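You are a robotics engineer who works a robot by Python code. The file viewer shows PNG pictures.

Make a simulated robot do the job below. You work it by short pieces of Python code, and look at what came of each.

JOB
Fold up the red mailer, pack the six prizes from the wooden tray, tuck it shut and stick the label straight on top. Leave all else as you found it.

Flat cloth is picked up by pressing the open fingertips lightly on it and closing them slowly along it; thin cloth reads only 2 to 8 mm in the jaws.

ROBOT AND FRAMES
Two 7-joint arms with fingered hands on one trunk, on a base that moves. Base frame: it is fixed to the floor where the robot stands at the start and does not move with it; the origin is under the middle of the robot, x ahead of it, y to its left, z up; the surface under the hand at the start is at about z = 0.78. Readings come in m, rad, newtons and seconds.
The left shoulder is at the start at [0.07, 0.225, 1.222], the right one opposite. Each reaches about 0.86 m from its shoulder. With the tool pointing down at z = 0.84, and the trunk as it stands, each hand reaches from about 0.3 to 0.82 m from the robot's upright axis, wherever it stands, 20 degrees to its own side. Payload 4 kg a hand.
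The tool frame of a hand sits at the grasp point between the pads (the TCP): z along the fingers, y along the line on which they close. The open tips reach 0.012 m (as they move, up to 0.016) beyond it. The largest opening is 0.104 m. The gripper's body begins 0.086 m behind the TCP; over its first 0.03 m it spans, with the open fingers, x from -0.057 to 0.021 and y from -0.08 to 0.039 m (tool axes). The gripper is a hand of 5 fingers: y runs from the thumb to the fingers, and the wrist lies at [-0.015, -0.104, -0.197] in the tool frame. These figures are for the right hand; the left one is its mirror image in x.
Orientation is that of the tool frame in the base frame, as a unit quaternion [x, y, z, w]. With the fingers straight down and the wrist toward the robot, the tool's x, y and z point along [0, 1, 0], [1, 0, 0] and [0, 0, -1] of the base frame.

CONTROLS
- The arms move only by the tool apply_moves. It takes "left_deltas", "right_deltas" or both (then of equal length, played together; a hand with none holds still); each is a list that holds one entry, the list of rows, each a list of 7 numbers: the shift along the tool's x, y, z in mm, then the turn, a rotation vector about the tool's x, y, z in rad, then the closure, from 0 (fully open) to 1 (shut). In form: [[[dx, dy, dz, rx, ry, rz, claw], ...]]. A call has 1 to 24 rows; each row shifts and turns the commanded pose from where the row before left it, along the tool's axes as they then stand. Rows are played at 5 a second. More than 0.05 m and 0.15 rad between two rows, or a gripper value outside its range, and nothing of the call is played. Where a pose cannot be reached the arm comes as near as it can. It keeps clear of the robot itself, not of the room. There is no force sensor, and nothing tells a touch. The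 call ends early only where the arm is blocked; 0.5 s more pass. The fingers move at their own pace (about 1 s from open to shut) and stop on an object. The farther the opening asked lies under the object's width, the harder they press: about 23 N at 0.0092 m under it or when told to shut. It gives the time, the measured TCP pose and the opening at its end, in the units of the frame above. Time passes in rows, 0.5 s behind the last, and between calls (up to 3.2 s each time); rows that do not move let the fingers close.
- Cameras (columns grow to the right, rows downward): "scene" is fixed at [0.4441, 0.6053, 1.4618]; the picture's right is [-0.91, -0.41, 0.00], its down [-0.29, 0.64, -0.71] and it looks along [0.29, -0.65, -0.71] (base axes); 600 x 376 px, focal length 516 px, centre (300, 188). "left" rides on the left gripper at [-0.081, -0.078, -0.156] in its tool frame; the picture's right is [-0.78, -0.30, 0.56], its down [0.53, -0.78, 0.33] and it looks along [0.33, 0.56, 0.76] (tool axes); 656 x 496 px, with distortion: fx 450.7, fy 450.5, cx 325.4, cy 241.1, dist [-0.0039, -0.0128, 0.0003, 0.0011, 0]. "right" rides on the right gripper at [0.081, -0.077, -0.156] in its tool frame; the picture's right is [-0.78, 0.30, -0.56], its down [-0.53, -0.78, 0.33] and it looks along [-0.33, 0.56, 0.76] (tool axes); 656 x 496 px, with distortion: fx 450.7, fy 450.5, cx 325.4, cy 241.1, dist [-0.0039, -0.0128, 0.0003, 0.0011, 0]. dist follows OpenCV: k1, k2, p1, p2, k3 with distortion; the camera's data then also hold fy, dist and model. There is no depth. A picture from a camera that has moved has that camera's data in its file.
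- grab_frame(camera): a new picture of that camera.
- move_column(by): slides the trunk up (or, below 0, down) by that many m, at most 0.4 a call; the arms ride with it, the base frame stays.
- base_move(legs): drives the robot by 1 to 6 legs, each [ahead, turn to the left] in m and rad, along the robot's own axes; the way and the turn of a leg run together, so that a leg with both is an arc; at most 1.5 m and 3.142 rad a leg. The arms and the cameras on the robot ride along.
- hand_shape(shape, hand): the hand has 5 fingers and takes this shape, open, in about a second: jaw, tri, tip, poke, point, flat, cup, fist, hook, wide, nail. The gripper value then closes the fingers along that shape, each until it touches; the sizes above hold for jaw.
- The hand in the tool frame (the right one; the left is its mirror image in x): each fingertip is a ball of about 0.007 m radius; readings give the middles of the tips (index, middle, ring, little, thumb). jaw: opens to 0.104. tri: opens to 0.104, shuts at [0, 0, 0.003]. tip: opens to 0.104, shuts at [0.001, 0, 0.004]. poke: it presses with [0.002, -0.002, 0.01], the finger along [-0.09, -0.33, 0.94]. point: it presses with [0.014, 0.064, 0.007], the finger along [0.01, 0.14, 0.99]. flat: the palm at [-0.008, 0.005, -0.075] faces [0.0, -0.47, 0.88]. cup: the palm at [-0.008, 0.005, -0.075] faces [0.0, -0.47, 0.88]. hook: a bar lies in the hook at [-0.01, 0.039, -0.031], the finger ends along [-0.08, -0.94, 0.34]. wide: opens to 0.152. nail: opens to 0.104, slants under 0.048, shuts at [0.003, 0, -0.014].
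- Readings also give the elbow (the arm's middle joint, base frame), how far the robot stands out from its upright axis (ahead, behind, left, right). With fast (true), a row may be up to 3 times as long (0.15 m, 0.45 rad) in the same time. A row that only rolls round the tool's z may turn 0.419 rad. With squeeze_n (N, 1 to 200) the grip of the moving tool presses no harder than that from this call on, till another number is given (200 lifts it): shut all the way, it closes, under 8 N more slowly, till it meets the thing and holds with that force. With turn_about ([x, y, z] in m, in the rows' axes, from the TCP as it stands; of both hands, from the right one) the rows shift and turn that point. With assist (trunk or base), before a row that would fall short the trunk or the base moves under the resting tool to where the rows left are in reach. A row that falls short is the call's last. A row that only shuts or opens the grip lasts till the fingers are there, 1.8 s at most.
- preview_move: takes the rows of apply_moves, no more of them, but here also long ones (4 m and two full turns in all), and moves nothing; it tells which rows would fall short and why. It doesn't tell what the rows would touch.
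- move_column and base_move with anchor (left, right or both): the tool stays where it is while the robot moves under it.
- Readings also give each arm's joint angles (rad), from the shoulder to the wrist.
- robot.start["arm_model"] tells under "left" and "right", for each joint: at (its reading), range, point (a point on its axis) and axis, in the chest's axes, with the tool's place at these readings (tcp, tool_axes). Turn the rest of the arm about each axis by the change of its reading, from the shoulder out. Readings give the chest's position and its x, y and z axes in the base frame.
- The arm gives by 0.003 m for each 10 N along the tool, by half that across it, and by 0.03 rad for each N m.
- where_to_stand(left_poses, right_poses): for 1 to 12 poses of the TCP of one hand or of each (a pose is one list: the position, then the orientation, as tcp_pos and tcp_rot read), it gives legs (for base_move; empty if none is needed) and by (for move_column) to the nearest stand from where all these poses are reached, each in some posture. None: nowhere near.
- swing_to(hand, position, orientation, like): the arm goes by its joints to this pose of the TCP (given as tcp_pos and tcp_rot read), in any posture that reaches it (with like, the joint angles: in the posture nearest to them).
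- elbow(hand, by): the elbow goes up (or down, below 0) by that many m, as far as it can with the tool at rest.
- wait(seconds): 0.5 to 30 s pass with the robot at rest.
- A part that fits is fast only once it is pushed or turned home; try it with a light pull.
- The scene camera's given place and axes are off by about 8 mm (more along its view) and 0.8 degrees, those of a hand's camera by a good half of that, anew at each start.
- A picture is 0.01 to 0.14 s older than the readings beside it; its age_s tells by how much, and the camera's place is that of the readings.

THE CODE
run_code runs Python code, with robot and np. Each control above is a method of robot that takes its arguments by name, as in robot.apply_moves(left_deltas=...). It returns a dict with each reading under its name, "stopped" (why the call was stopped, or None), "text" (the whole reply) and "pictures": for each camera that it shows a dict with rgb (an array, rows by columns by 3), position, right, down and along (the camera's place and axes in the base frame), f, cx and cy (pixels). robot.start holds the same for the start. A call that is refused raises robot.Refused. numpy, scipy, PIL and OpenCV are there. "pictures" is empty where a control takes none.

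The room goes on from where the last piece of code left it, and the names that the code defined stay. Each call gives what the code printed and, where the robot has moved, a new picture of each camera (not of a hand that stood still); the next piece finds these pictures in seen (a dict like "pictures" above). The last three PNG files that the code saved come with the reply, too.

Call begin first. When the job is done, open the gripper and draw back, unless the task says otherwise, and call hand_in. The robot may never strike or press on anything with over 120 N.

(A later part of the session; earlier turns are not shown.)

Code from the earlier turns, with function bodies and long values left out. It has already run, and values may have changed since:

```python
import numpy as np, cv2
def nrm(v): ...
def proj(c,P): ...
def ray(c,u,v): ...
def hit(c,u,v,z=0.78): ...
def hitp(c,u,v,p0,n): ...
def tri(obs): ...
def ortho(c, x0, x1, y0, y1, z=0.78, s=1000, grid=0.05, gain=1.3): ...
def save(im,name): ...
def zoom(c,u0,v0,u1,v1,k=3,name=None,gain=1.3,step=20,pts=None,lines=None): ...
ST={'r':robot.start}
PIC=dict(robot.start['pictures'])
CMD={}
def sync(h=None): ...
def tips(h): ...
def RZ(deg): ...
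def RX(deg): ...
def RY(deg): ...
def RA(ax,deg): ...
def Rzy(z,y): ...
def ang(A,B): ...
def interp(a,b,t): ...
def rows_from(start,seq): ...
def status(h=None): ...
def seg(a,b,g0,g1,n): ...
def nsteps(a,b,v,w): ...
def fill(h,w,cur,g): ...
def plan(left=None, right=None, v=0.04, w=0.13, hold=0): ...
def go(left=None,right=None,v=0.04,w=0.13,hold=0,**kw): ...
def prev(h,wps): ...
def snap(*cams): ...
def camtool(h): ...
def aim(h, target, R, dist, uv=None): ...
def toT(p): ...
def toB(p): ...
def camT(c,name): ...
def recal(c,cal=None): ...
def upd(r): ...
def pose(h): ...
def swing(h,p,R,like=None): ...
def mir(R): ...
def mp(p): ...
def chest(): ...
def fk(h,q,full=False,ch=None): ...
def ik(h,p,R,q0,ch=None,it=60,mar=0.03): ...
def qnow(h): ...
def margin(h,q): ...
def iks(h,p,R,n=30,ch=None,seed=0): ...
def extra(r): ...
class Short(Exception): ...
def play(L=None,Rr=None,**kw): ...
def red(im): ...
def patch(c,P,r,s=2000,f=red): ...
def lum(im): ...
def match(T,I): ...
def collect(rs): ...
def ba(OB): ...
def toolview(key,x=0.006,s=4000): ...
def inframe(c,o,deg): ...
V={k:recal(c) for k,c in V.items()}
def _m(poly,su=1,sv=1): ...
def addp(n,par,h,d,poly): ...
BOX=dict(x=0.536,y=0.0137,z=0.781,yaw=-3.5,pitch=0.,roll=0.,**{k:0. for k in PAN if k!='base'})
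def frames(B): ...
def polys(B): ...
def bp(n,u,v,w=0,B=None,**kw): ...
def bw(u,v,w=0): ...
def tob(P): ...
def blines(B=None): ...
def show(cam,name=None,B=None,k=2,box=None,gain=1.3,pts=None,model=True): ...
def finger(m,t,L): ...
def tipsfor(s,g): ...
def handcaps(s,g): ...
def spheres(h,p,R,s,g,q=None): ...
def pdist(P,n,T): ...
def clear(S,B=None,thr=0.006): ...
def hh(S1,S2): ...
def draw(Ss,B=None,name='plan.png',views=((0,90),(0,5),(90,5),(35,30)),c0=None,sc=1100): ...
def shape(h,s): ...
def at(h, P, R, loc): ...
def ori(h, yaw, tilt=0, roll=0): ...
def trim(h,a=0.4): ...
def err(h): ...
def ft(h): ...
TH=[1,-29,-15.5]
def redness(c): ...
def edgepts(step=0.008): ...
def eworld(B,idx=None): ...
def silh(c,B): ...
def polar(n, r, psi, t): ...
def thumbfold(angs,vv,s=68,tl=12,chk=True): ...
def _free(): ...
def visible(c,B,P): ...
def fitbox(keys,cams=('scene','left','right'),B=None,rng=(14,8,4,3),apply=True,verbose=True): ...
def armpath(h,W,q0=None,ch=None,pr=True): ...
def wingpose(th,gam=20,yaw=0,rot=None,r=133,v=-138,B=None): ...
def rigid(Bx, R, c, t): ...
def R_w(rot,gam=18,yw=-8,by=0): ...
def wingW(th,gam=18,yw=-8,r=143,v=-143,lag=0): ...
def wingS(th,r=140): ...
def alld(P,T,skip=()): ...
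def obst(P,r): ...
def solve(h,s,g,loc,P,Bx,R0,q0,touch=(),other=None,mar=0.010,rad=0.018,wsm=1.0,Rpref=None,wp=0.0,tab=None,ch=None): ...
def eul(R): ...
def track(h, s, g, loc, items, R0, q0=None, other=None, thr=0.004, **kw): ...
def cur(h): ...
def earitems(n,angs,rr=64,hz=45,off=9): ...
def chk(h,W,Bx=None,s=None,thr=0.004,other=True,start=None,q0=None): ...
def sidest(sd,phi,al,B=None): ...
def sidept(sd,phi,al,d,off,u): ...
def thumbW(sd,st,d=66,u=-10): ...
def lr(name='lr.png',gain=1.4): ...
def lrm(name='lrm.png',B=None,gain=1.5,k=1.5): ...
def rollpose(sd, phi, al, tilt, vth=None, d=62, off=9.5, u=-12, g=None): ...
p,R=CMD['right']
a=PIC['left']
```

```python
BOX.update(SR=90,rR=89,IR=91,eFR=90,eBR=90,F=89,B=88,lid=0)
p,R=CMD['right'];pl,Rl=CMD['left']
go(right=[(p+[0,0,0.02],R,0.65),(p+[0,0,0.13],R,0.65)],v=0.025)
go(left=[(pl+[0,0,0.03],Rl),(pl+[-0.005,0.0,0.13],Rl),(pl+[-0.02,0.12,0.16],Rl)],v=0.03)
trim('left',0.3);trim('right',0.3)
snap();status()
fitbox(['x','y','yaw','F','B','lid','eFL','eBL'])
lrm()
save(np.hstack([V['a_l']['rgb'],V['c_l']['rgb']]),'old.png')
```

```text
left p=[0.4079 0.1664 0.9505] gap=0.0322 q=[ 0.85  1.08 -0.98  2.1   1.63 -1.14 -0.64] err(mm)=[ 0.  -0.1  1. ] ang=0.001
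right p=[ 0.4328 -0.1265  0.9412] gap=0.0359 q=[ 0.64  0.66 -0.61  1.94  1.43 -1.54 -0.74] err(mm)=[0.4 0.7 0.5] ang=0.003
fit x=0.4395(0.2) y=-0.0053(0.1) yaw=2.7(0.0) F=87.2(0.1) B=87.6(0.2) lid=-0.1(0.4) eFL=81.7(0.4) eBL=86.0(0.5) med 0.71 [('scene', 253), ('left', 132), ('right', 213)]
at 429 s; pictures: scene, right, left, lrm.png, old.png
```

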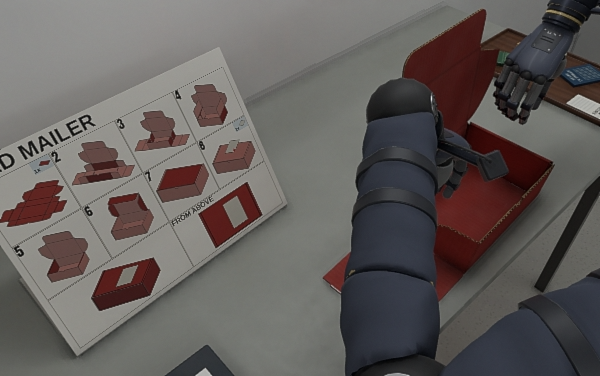

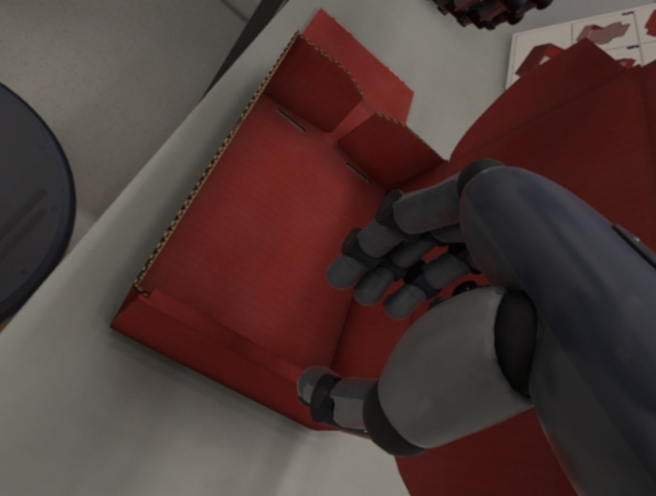

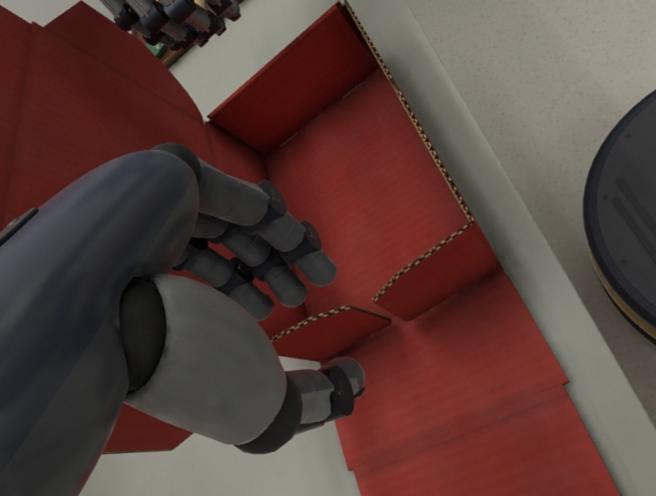

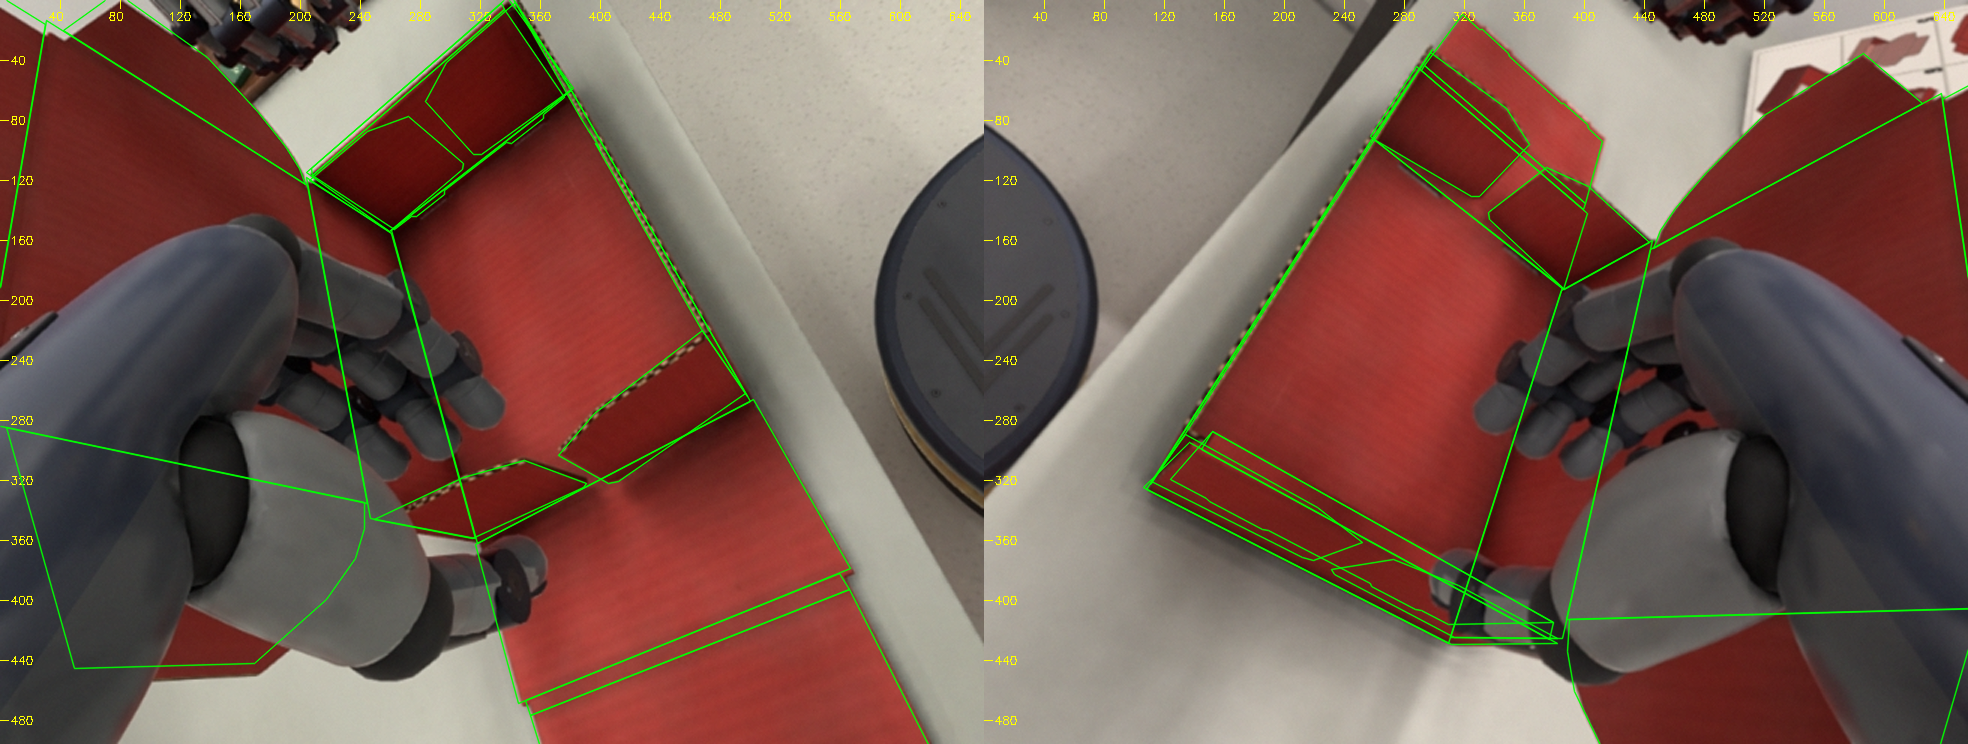

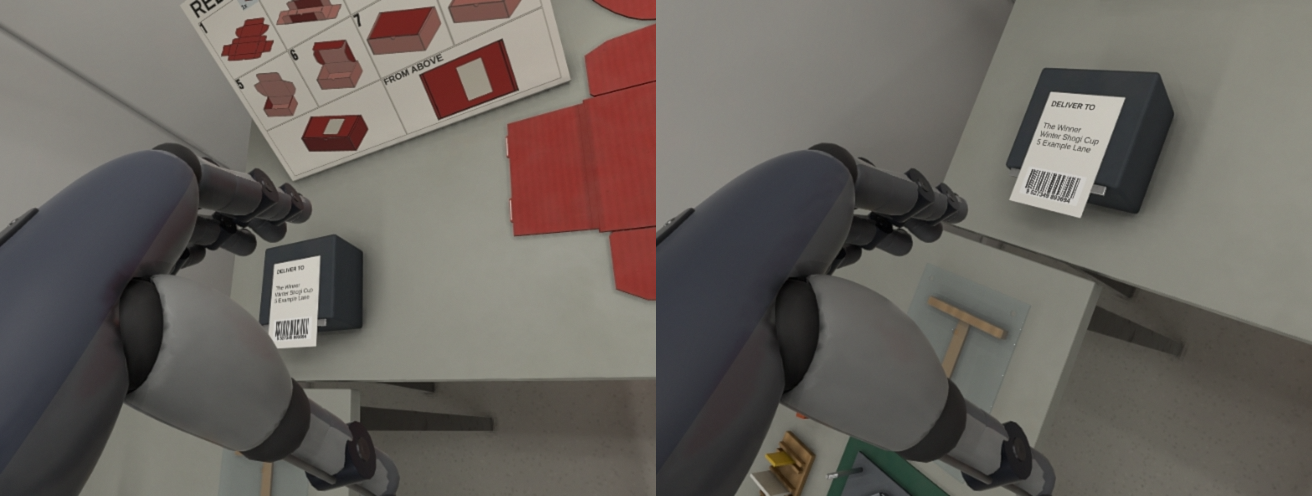

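```python
a,c=recal(V['a_l']),recal(V['c_l'])
save(np.hstack([zoom(a,240,210,400,370,5,gain=1.5),zoom(c,330,60,530,220,5,gain=1.5)]),'old.png')
for n,pa,pc in [('labTL',(274,262),(395,92)),('labTR',(320,255),(469,97)),('labBR',(316,347),(425,218)),('topTL',(266,249),(386,68)),('topTR',(335,234),(503,72)),('botTR',(363,250),(517,115)),('botBR',(362,327),(482,213))]:
    print(n,*tri([(a,*pa),(c,*pc)]))
print(a['position'],c['position'])
```

```text
labTL [0.4721 0.6153 0.8457] [array([0.6, 0.8]), array([-0.3, -1.4])]
labTR [0.4683 0.5345 0.8511] [array([-0. , -0.1]), array([0. , 0.1])]
labBR [0.3508 0.531  0.856 ] [array([-0.1, -0.5]), array([-0.1,  0.6])]
topTL [0.4992 0.6391 0.8405] [array([-0.2, -0.3]), array([0.2, 0.5])]
topTR [0.4936 0.5126 0.8513] [array([-0.2, -0.3]), array([0.1, 0.5])]
botTR [0.4985 0.5169 0.7686] [array([0.4, 0.7]), array([-0.1, -1.2])]
botBR [0.3865 0.512  0.7796] [array([0., 0.]), array([ 0., -0.])]
[0.2698 0.219  1.2982] [0.276  0.3674 1.2092]
at 429 s; pictures: old.png
```

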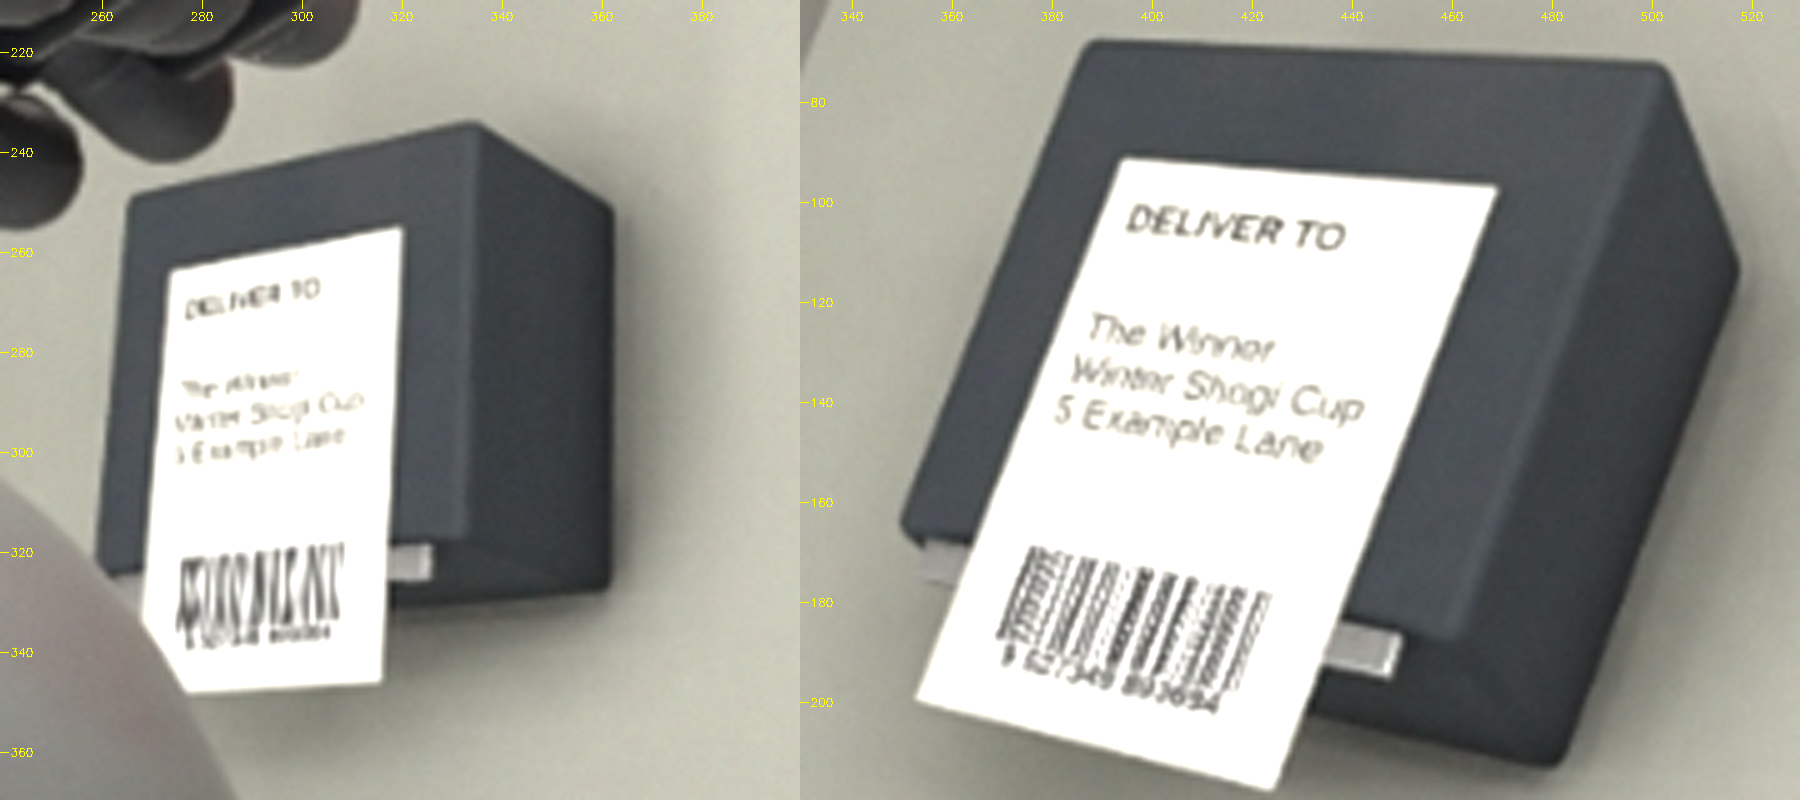

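```python
_obst0=obst
def obst(P,r):
    d=np.linalg.norm(P-np.clip(P,[0.345,0.505,0.7],[0.50,0.64,0.858]),axis=1)-r
    return np.minimum(_obst0(P,r),d)
BOX.update(F=88.5,B=88,lid=0)
yaw=BOX['yaw']
Rp=ori('right',yaw,8); Pp=bp('F',-82-50,20,0)
pp=at('right',Pp,Rp,[0,0,3])
piv=bw(83,0,-1);ax=bw(0,1000)-bw(0,0)
def tipped(a): 
    Q=RA(ax,a);return (piv+Q@(pp-piv),Q@Rp)
Bt=rigid(BOX,RA(ax,17),piv,0)
print(Bt['pitch'],Bt['z'],tipped(17)[0]-pp)
WR=[(pp+[0,0,0.09],Rp,0.6),(pp,Rp,0.6)]
chk('right',WR)
# left
RL=ori('left',-90+yaw,30)
def lth(u,v,z): 
    P=bw(u,v);P[2]=z;return at('left',P,RL,TH)
WL=[(lth(-35,315,0.95),RL,0.58),(lth(-35,312,0.801),RL,0.58)]
chk('left',WL,s='nail')
q,e=ik('right',*tipped(17),qnow('right'));S1=spheres('right',*tipped(17),'jaw',0.95,q);print(q,e,margin('right',q),clear(S1,Bt))
q,e=ik('left',lth(-35,281,0.801),RL,qnow('left'));S2=spheres('left',lth(-35,281,0.801),RL,'nail',0.58,q);print(q,e,margin('left',q),clear(S2,Bt,0.015),obst(*S2[:2]).min(),obst(S2[0][-30:],S2[1][-30:]).min())
draw([S1,S2],Bt,c0=[0.44,0.12,0.88])
```

```text
17.0 0.8052231562479503 [0.023  0.0011 0.0464]
chk right margin 0.08 ikerr 0.000 {}
chk left margin 0.26 ikerr 0.000 {}
[ 0.4219  0.1242 -0.9876  2.112   0.0295 -1.9497  0.955 ] 5.954368765477006e-07 0.05740266309047004 [('F', 'th', -3), ('F', 'f0', -2), ('F', 'f2', -1), ('F', 'f1', -1), ('F', 'f3', 0)]
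[ 0.3228  1.0901 -0.8583  1.5175  2.4409 -1.0503 -1.8987] 2.3781093895266502e-05 0.421432617401738 [('IL', 'f0', 3), ('IL', 'th', 4), ('table', 'th', 6), ('IL', 'f1', 10), ('rL', 'f0', 11)] 0.005835870760500184 0.04531098703264031
at 429 s; pictures: plan.png
```

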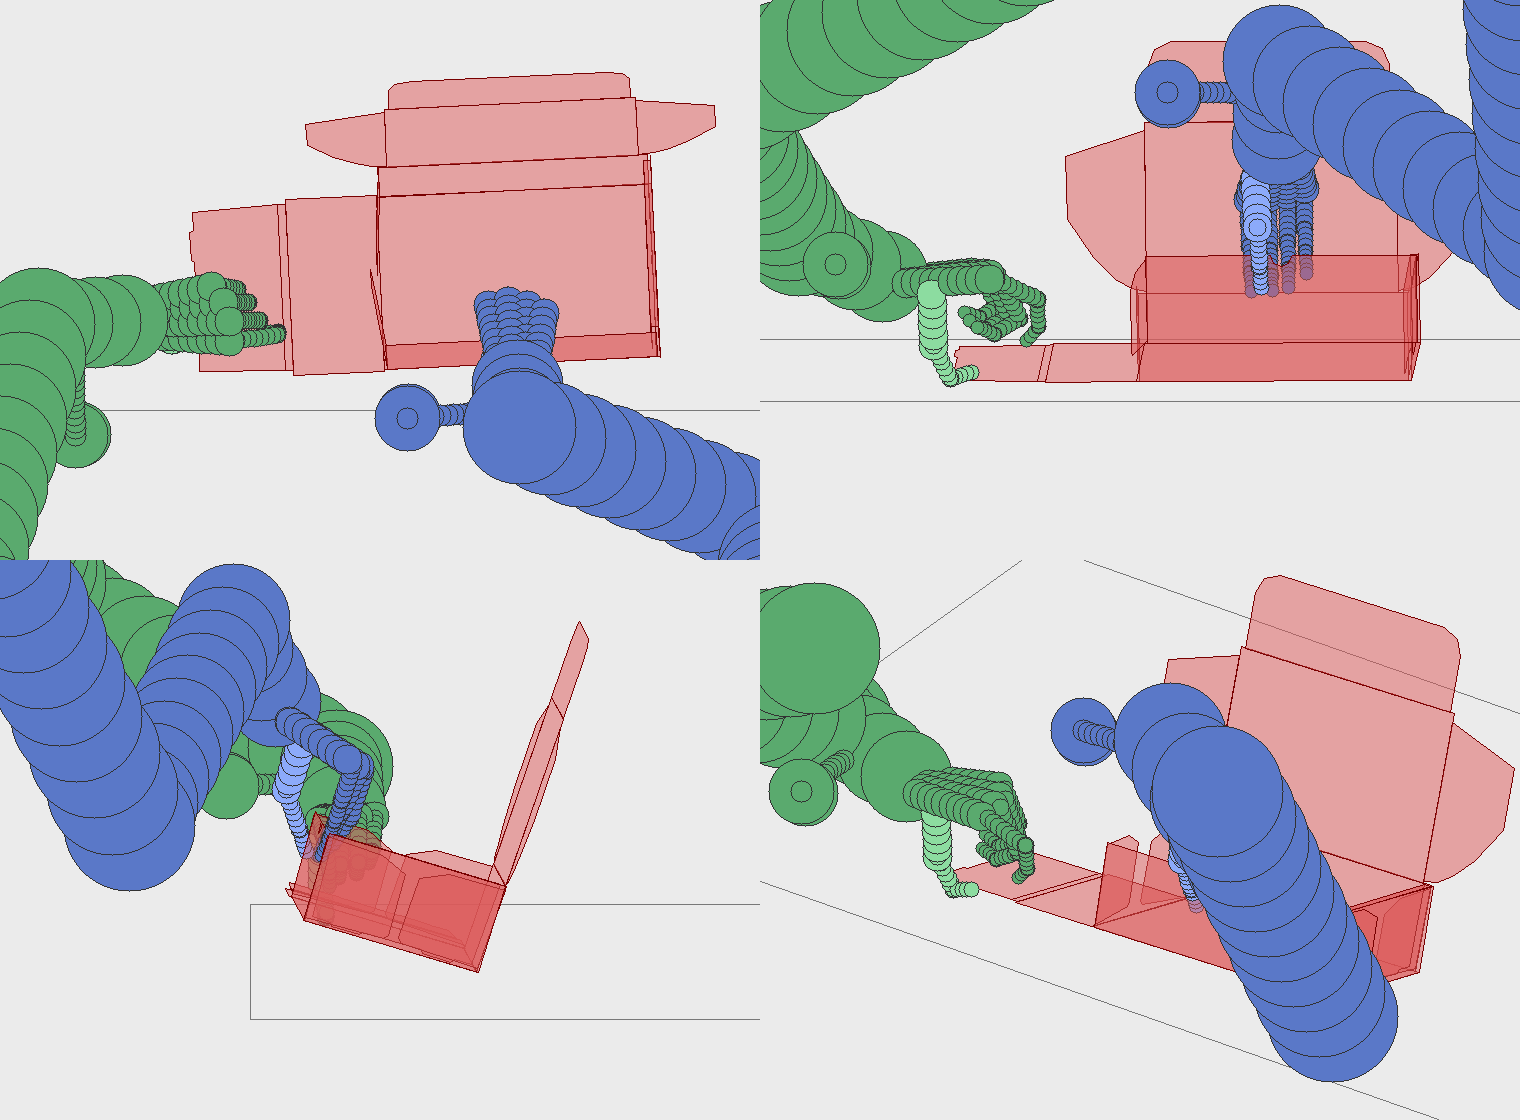

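```python
Rp=ori('right',yaw,20); pp=at('right',Pp,Rp,[0,0,3])
WR=[(pp+[-0.01,0,0.09],Rp,0.6),(pp,Rp,0.6)]
chk('right',WR+[tipped(16)])
go(left=[(WL[0][0],RL)],v=0.04)
shape('left','nail')
go(left=[WL[0]],hold=3); trim('left',0.4)
go(left=[(lth(-35,314,0.815),RL,0.58),(lth(-35,313,0.8005),RL,0.58)],right=WR,v=0.025)
snap();status();print(ft('left'))
lrm()
```

```text
chk right margin 0.03 ikerr 0.000 {}
NOTE: ["right hand out of reach, approached as far as the arm can: row 13 (row 13: the arm would meet the robot's body; short by 0.006 m and 0.052 rad)"]
left p=[0.3911 0.2756 0.8177] gap=0.0436 q=[ 0.35  1.17 -0.88  1.5   2.53 -1.11 -1.95] err(mm)=[-1.1  2.6 16.1] ang=0.006
right p=[0.3485 0.0055 0.925 ] gap=0.0415 q=[ 0.22  0.22 -1.24  2.38 -0.62 -1.75  0.92] err(mm)=[-5.9 -5.2 91.2] ang=0.051
Traceback (most recent call last):
  File "code99", line 7, in <module>
    go(left=[(lth(-35,314,0.815),RL,0.58),(lth(-35,313,0.8005),RL,0.58)],right=WR,v=0.025)
    ~~^^^^^^^^^^^^^^^^^^^^^^^^^^^^^^^^^^^^^^^^^^^^^^^^^^^^^^^^^^^^^^^^^^^^^^^^^^^^^^^^^^^^
Short
at 437 s; pictures: scene, right, left
```

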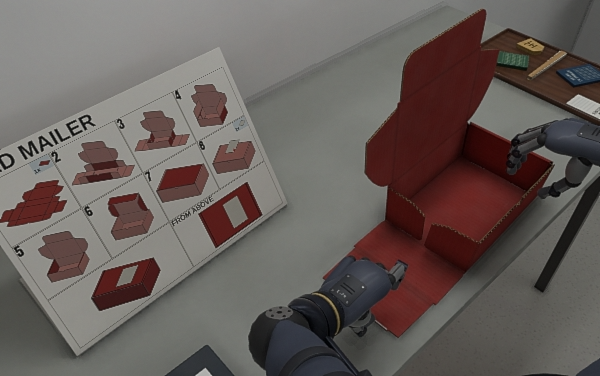

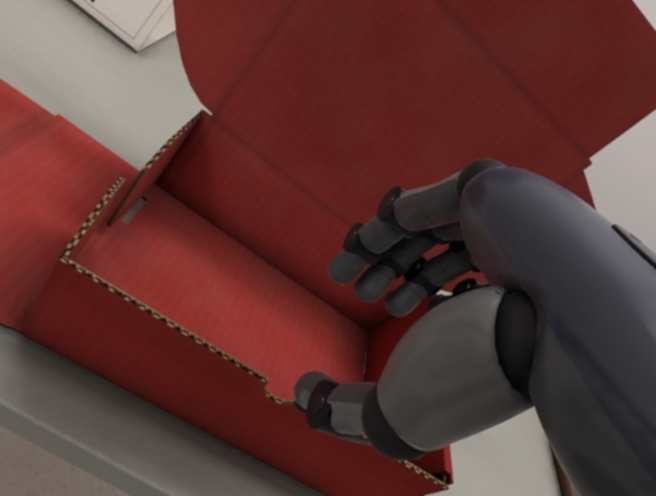

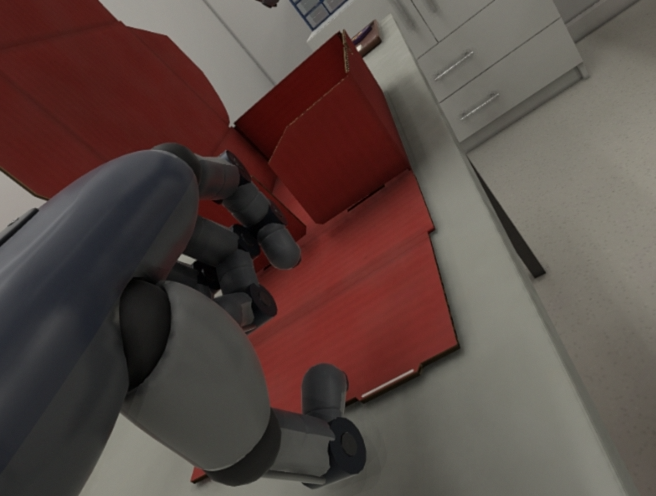

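```python
for vv_,tl in [(-20,12),(-20,6),(-35,12),(20,6)]:
    Rp=ori('right',yaw,tl); Pp=bp('F',-82-50,vv_,0); pp=at('right',Pp,Rp,[0,0,3])
    WR=[(pp+[0,0,0.08],Rp,0.6),(pp,Rp,0.6),tipped(8),tipped(16)]
    print(vv_,tl,prev('right',WR)[:400]); chk('right',WR)
```

```text
-20 12 every row is in reach
right fingertips at the last pose, as now bent (base frame): [[0.398, -0.102, 0.871], [0.391, -0.117, 0.871], [0.386, -0.133, 0.875], [0.384, -0.148, 0.887], [0.343, -0.087, 0.876]]
chk right margin 0.10 ikerr 0.000 {}
-20 6 every row is in reach
right fingertips at the last pose, as now bent (base frame): [[0.398, -0.102, 0.868], [0.391, -0.117, 0.868], [0.386, -0.133, 0.872], [0.385, -0.148, 0.884], [0.343, -0.087, 0.879]]
chk right margin 0.06 ikerr 0.000 {}
-35 12 every row is in reach
right fingertips at the last pose, as now bent (base frame): [[0.393, -0.116, 0.871], [0.386, -0.132, 0.871], [0.381, -0.147, 0.875], [0.378, -0.162, 0.887], [0.337, -0.101, 0.876]]
chk right margin 0.07 ikerr 0.000 {}
20 6 every row is in reach
right fingertips at the last pose, as now bent (base frame): [[0.412, -0.064, 0.868], [0.405, -0.08, 0.868], [0.401, -0.096, 0.872], [0.399, -0.111, 0.884], [0.357, -0.05, 0.879]]
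chk right margin 0.06 ikerr 0.000 {}
at 437 s; pictures: scene
```

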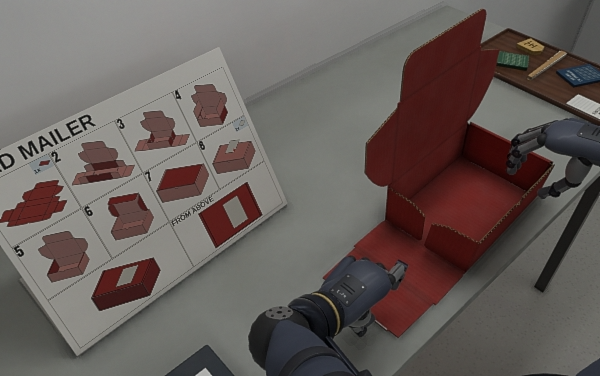

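```python
Rp=ori('right',yaw,10); Pp=bp('F',-82-50,5,0); pp=at('right',Pp,Rp,[0,0,3])
WR=[(pp+[0,0,0.07],Rp,0.6),(pp,Rp,0.6)]
print(prev('right',WR+[tipped(8),tipped(16)])[:40])
go(left=[(lth(-35,314,0.815),RL,0.58),(lth(-35,313,0.8005),RL,0.58)],right=WR,v=0.025)
go(right=[(None,None,1.0)],hold=2,squeeze_n=20); status()
go(right=[tipped(a) for a in (4,8,12,16)],v=0.012)
snap();status()
Bt=fitbox(['x','y','z','yaw','pitch','roll','SL'],B=rigid(BOX,RA(ax,16),piv,0),apply=False)
lrm(B=Bt)
```

```text
every row is in reach
right fingertips a
left p=[0.3935 0.2709 0.7999] gap=0.0436 q=[ 0.35  1.12 -0.89  1.45  2.5  -1.12 -1.97] err(mm)=[ 1.3 -2.  -1.7] ang=0.007
right p=[ 0.3555 -0.0018  0.8321] gap=0.0000 q=[ 0.14  0.28 -1.14  2.19 -0.49 -1.6   1.02] err(mm)=[-0.1  2.5 -1.8] ang=0.007
left p=[0.3934 0.271  0.7999] gap=0.0436 q=[ 0.35  1.12 -0.89  1.45  2.5  -1.12 -1.97] err(mm)=[ 1.2 -2.  -1.7] ang=0.007
right p=[ 0.3756 -0.0018  0.8766] gap=0.0000 q=[ 0.29  0.11 -0.91  2.17 -0.12 -1.9   0.82] err(mm)=[-1.3  1.5 -1.2] ang=0.004
fit x=0.443(0.1) y=-0.0171(0.2) z=0.8025(0.2) yaw=-7.3(0.1) pitch=17.3(0.1) roll=-0.0(0.1) SL=8.1(0.7) med 0.76 [('scene', 254), ('left', 112), ('right', 72)]
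at 444 s; pictures: scene, right, left, lrm.png
```

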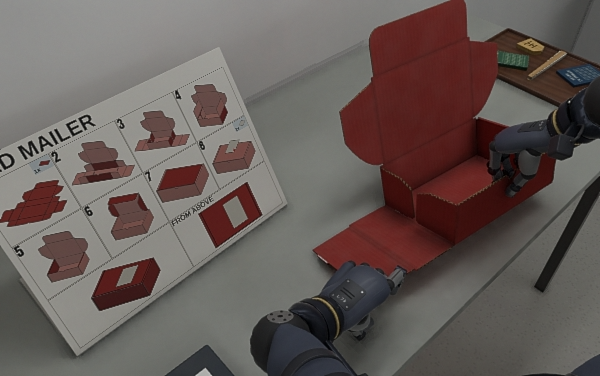

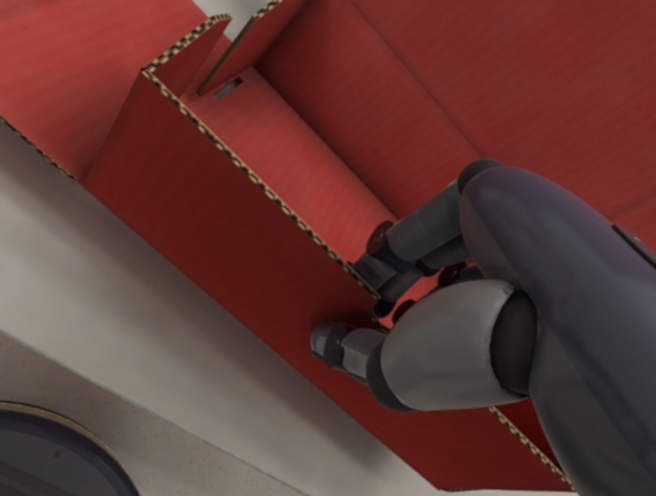

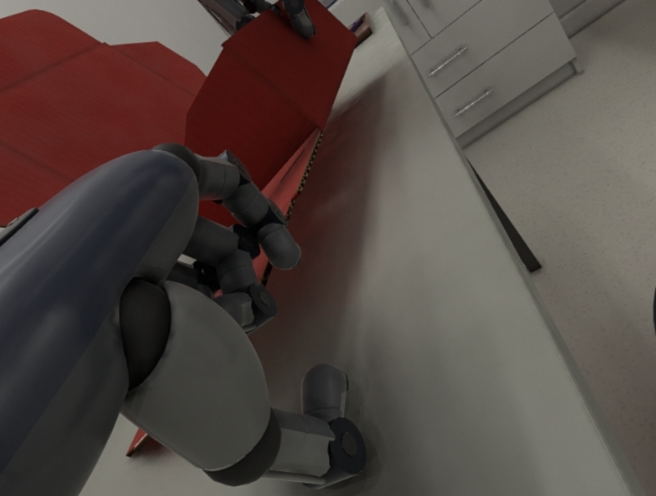

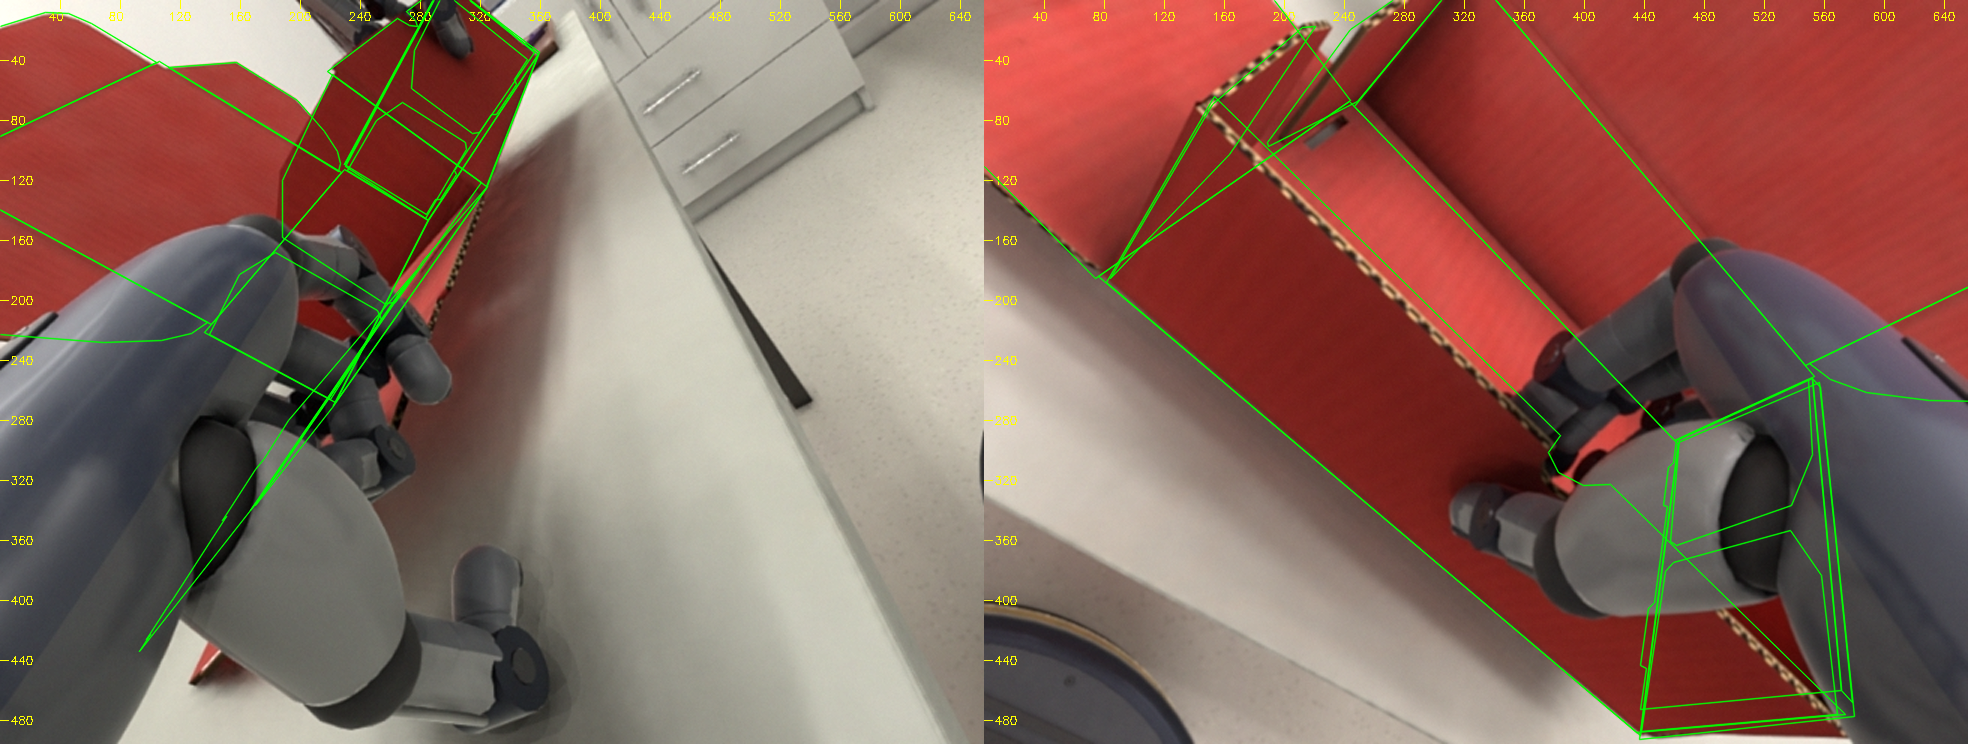

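```python
Bt['SL']=0;Bt['F']=86
Bt=fitbox(['x','y','z','yaw','pitch','roll','SL','F','lid'],B=Bt,apply=False,rng=(8,5,3))
lrm(B=Bt)
RL=ori('left',-90+Bt['yaw'],32)
def lth2(u,v,z,B):
    P=bp('IL',u,v,0,B=B);P[2]=z;return at('left',P,RL,TH)
print(bp('IL',-40,281,0,B=Bt))
p,R=CMD['left']
W=[(p+[-0.005,0.05,0.01],R,0.58),(lth2(-40,365,0.806,Bt),RL,0.58),(lth2(-40,320,0.802,Bt),RL,0.58),(lth2(-40,281,0.802,Bt),RL,0.58)]
chk('left',W,Bx=Bt,thr=0.01)
```

```text
fit x=0.4431(0.1) y=-0.0187(0.2) z=0.8025(0.2) yaw=-7.4(0.1) pitch=17.0(0.1) roll=-0.2(0.1) SL=1.3(0.4) F=85.1(0.2) lid=-1.1(0.2) med 0.62 [('scene', 270), ('left', 117), ('right', 107)]
[0.4424 0.2648 0.8167]
chk left margin 0.30 ikerr 0.000 {'room': (6, 'th', '10/12'), 'IL': (4, 'th', '12/12')}
at 444 s; pictures: lrm.png
```

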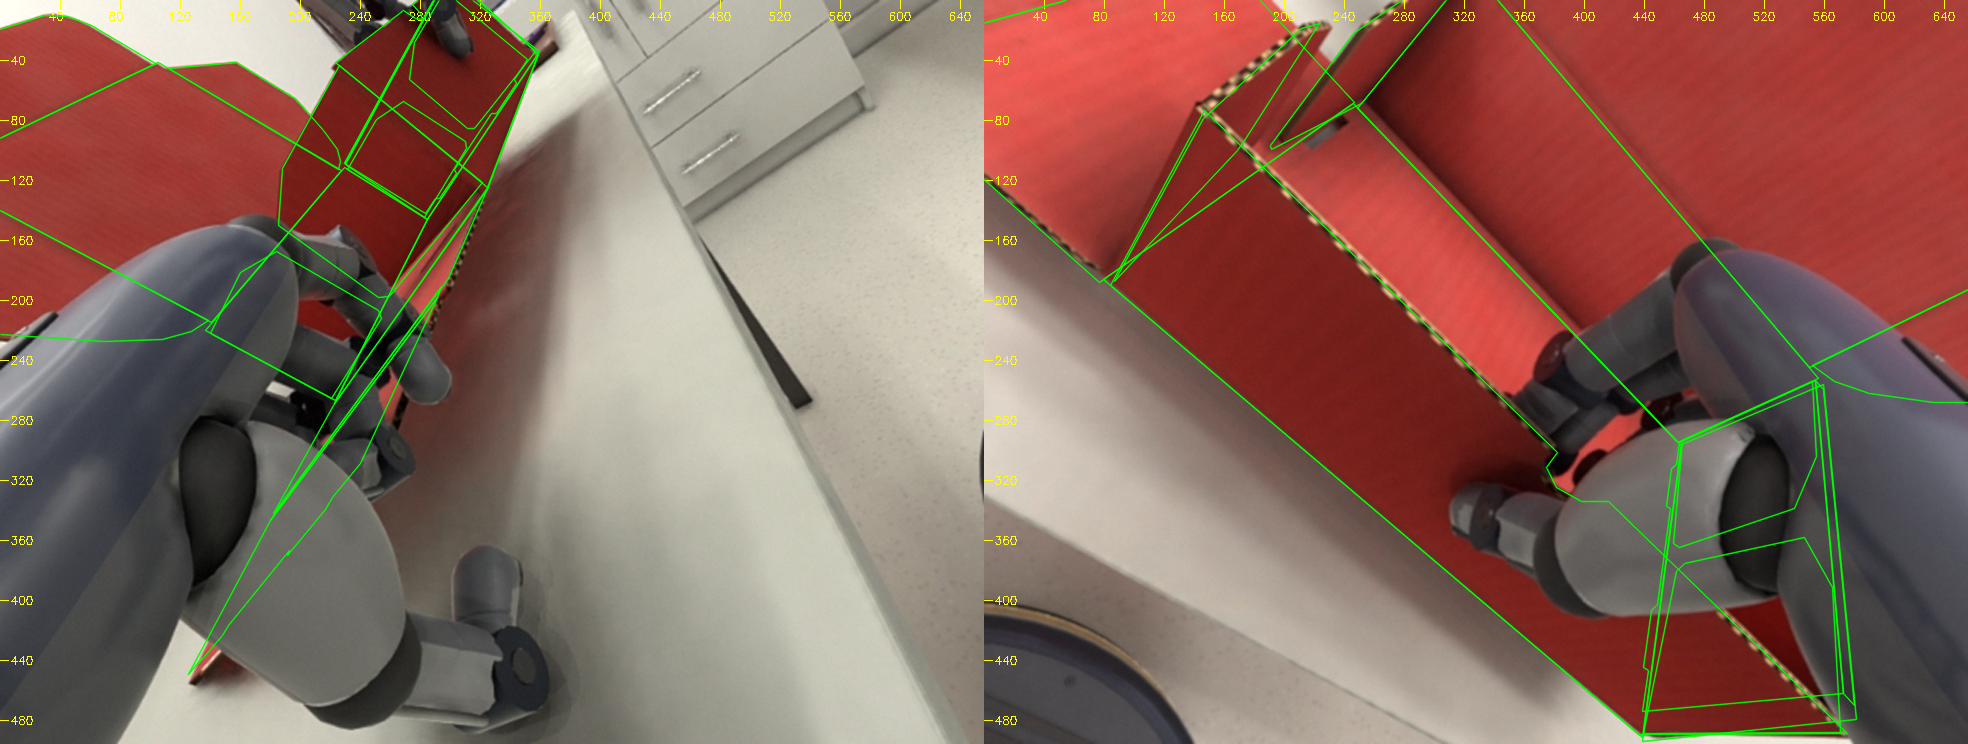

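```python
W=[(p+[-0.005,0.05,0.01],R,0.58),(lth2(-45,365,0.806,Bt),RL,0.58),(lth2(-45,310,0.8015,Bt),RL,0.58)]
go(left=W,v=0.02)
snap('left');status('left')
show('left','l.png',B=Bt,gain=1.6);
```

```text
left p=[0.4397 0.2594 0.8027] gap=0.0436 q=[ 0.56  0.91 -0.92  1.16  2.37 -1.4  -1.95] err(mm)=[ 1.4 -2.  -1. ] ang=0.005
at 446 s; pictures: scene, left, l.png
```

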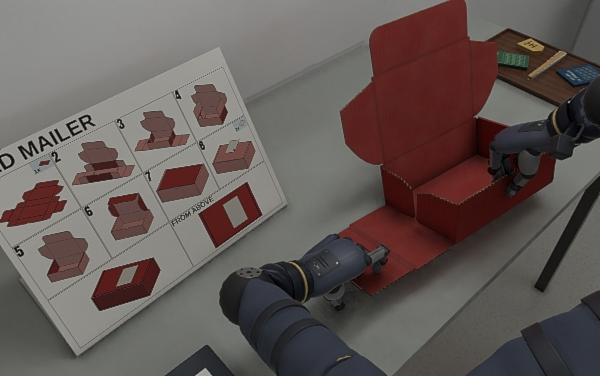

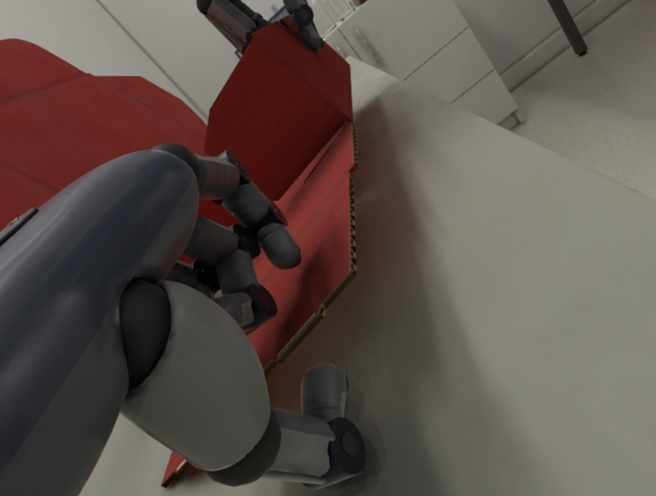

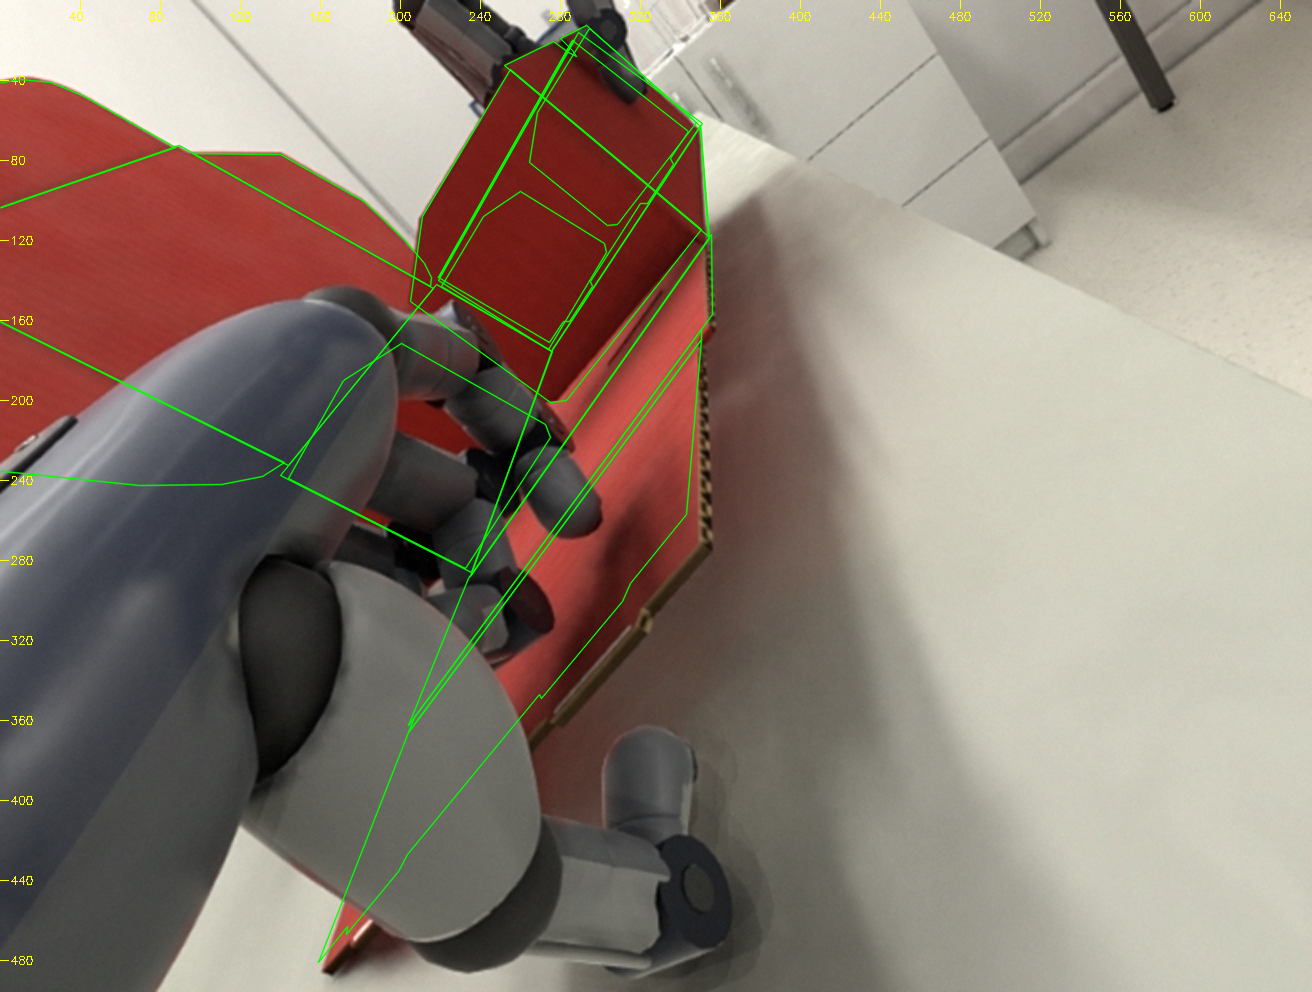

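```python
go(left=[(lth2(-50,305,0.8008,Bt),RL,0.58),(lth2(-50,281,0.8008,Bt),RL,0.58)],v=0.01)
snap('left');a=PIC['left'];status('left')
go(right=[tipped(12),tipped(8)],v=0.01)
snap();status()
Bt2=fitbox(['x','y','z','yaw','pitch','SL','F'],B={**Bt,'pitch':8.5,'z':0.792,'x':0.44,'SL':5},apply=False)
lrm(B=Bt2);save(a['rgb'],'a.png')
```

```text
left p=[0.4308 0.2315 0.8024] gap=0.0436 q=[ 0.55  0.92 -0.96  1.26  2.38 -1.31 -1.92] err(mm)=[ 1.1 -1.9 -0.6] ang=0.005
left p=[0.4307 0.2315 0.8023] gap=0.0436 q=[ 0.55  0.92 -0.95  1.26  2.38 -1.31 -1.92] err(mm)=[ 1.  -1.8 -0.7] ang=0.007
right p=[ 0.3641 -0.0034  0.8545] gap=0.0000 q=[ 0.2   0.2  -1.03  2.2  -0.3  -1.75  0.9 ] err(mm)=[-0.6  0.5 -2.1] ang=0.007
fit x=0.4404(0.1) y=-0.0227(0.3) z=0.7912(0.2) yaw=-7.3(0.1) pitch=8.9(0.1) SL=5.0(0.1) F=84.7(0.2) med 1.06 [('scene', 263), ('left', 149), ('right', 97)]
at 449 s; pictures: scene, right, left, lrm.png, a.png
```

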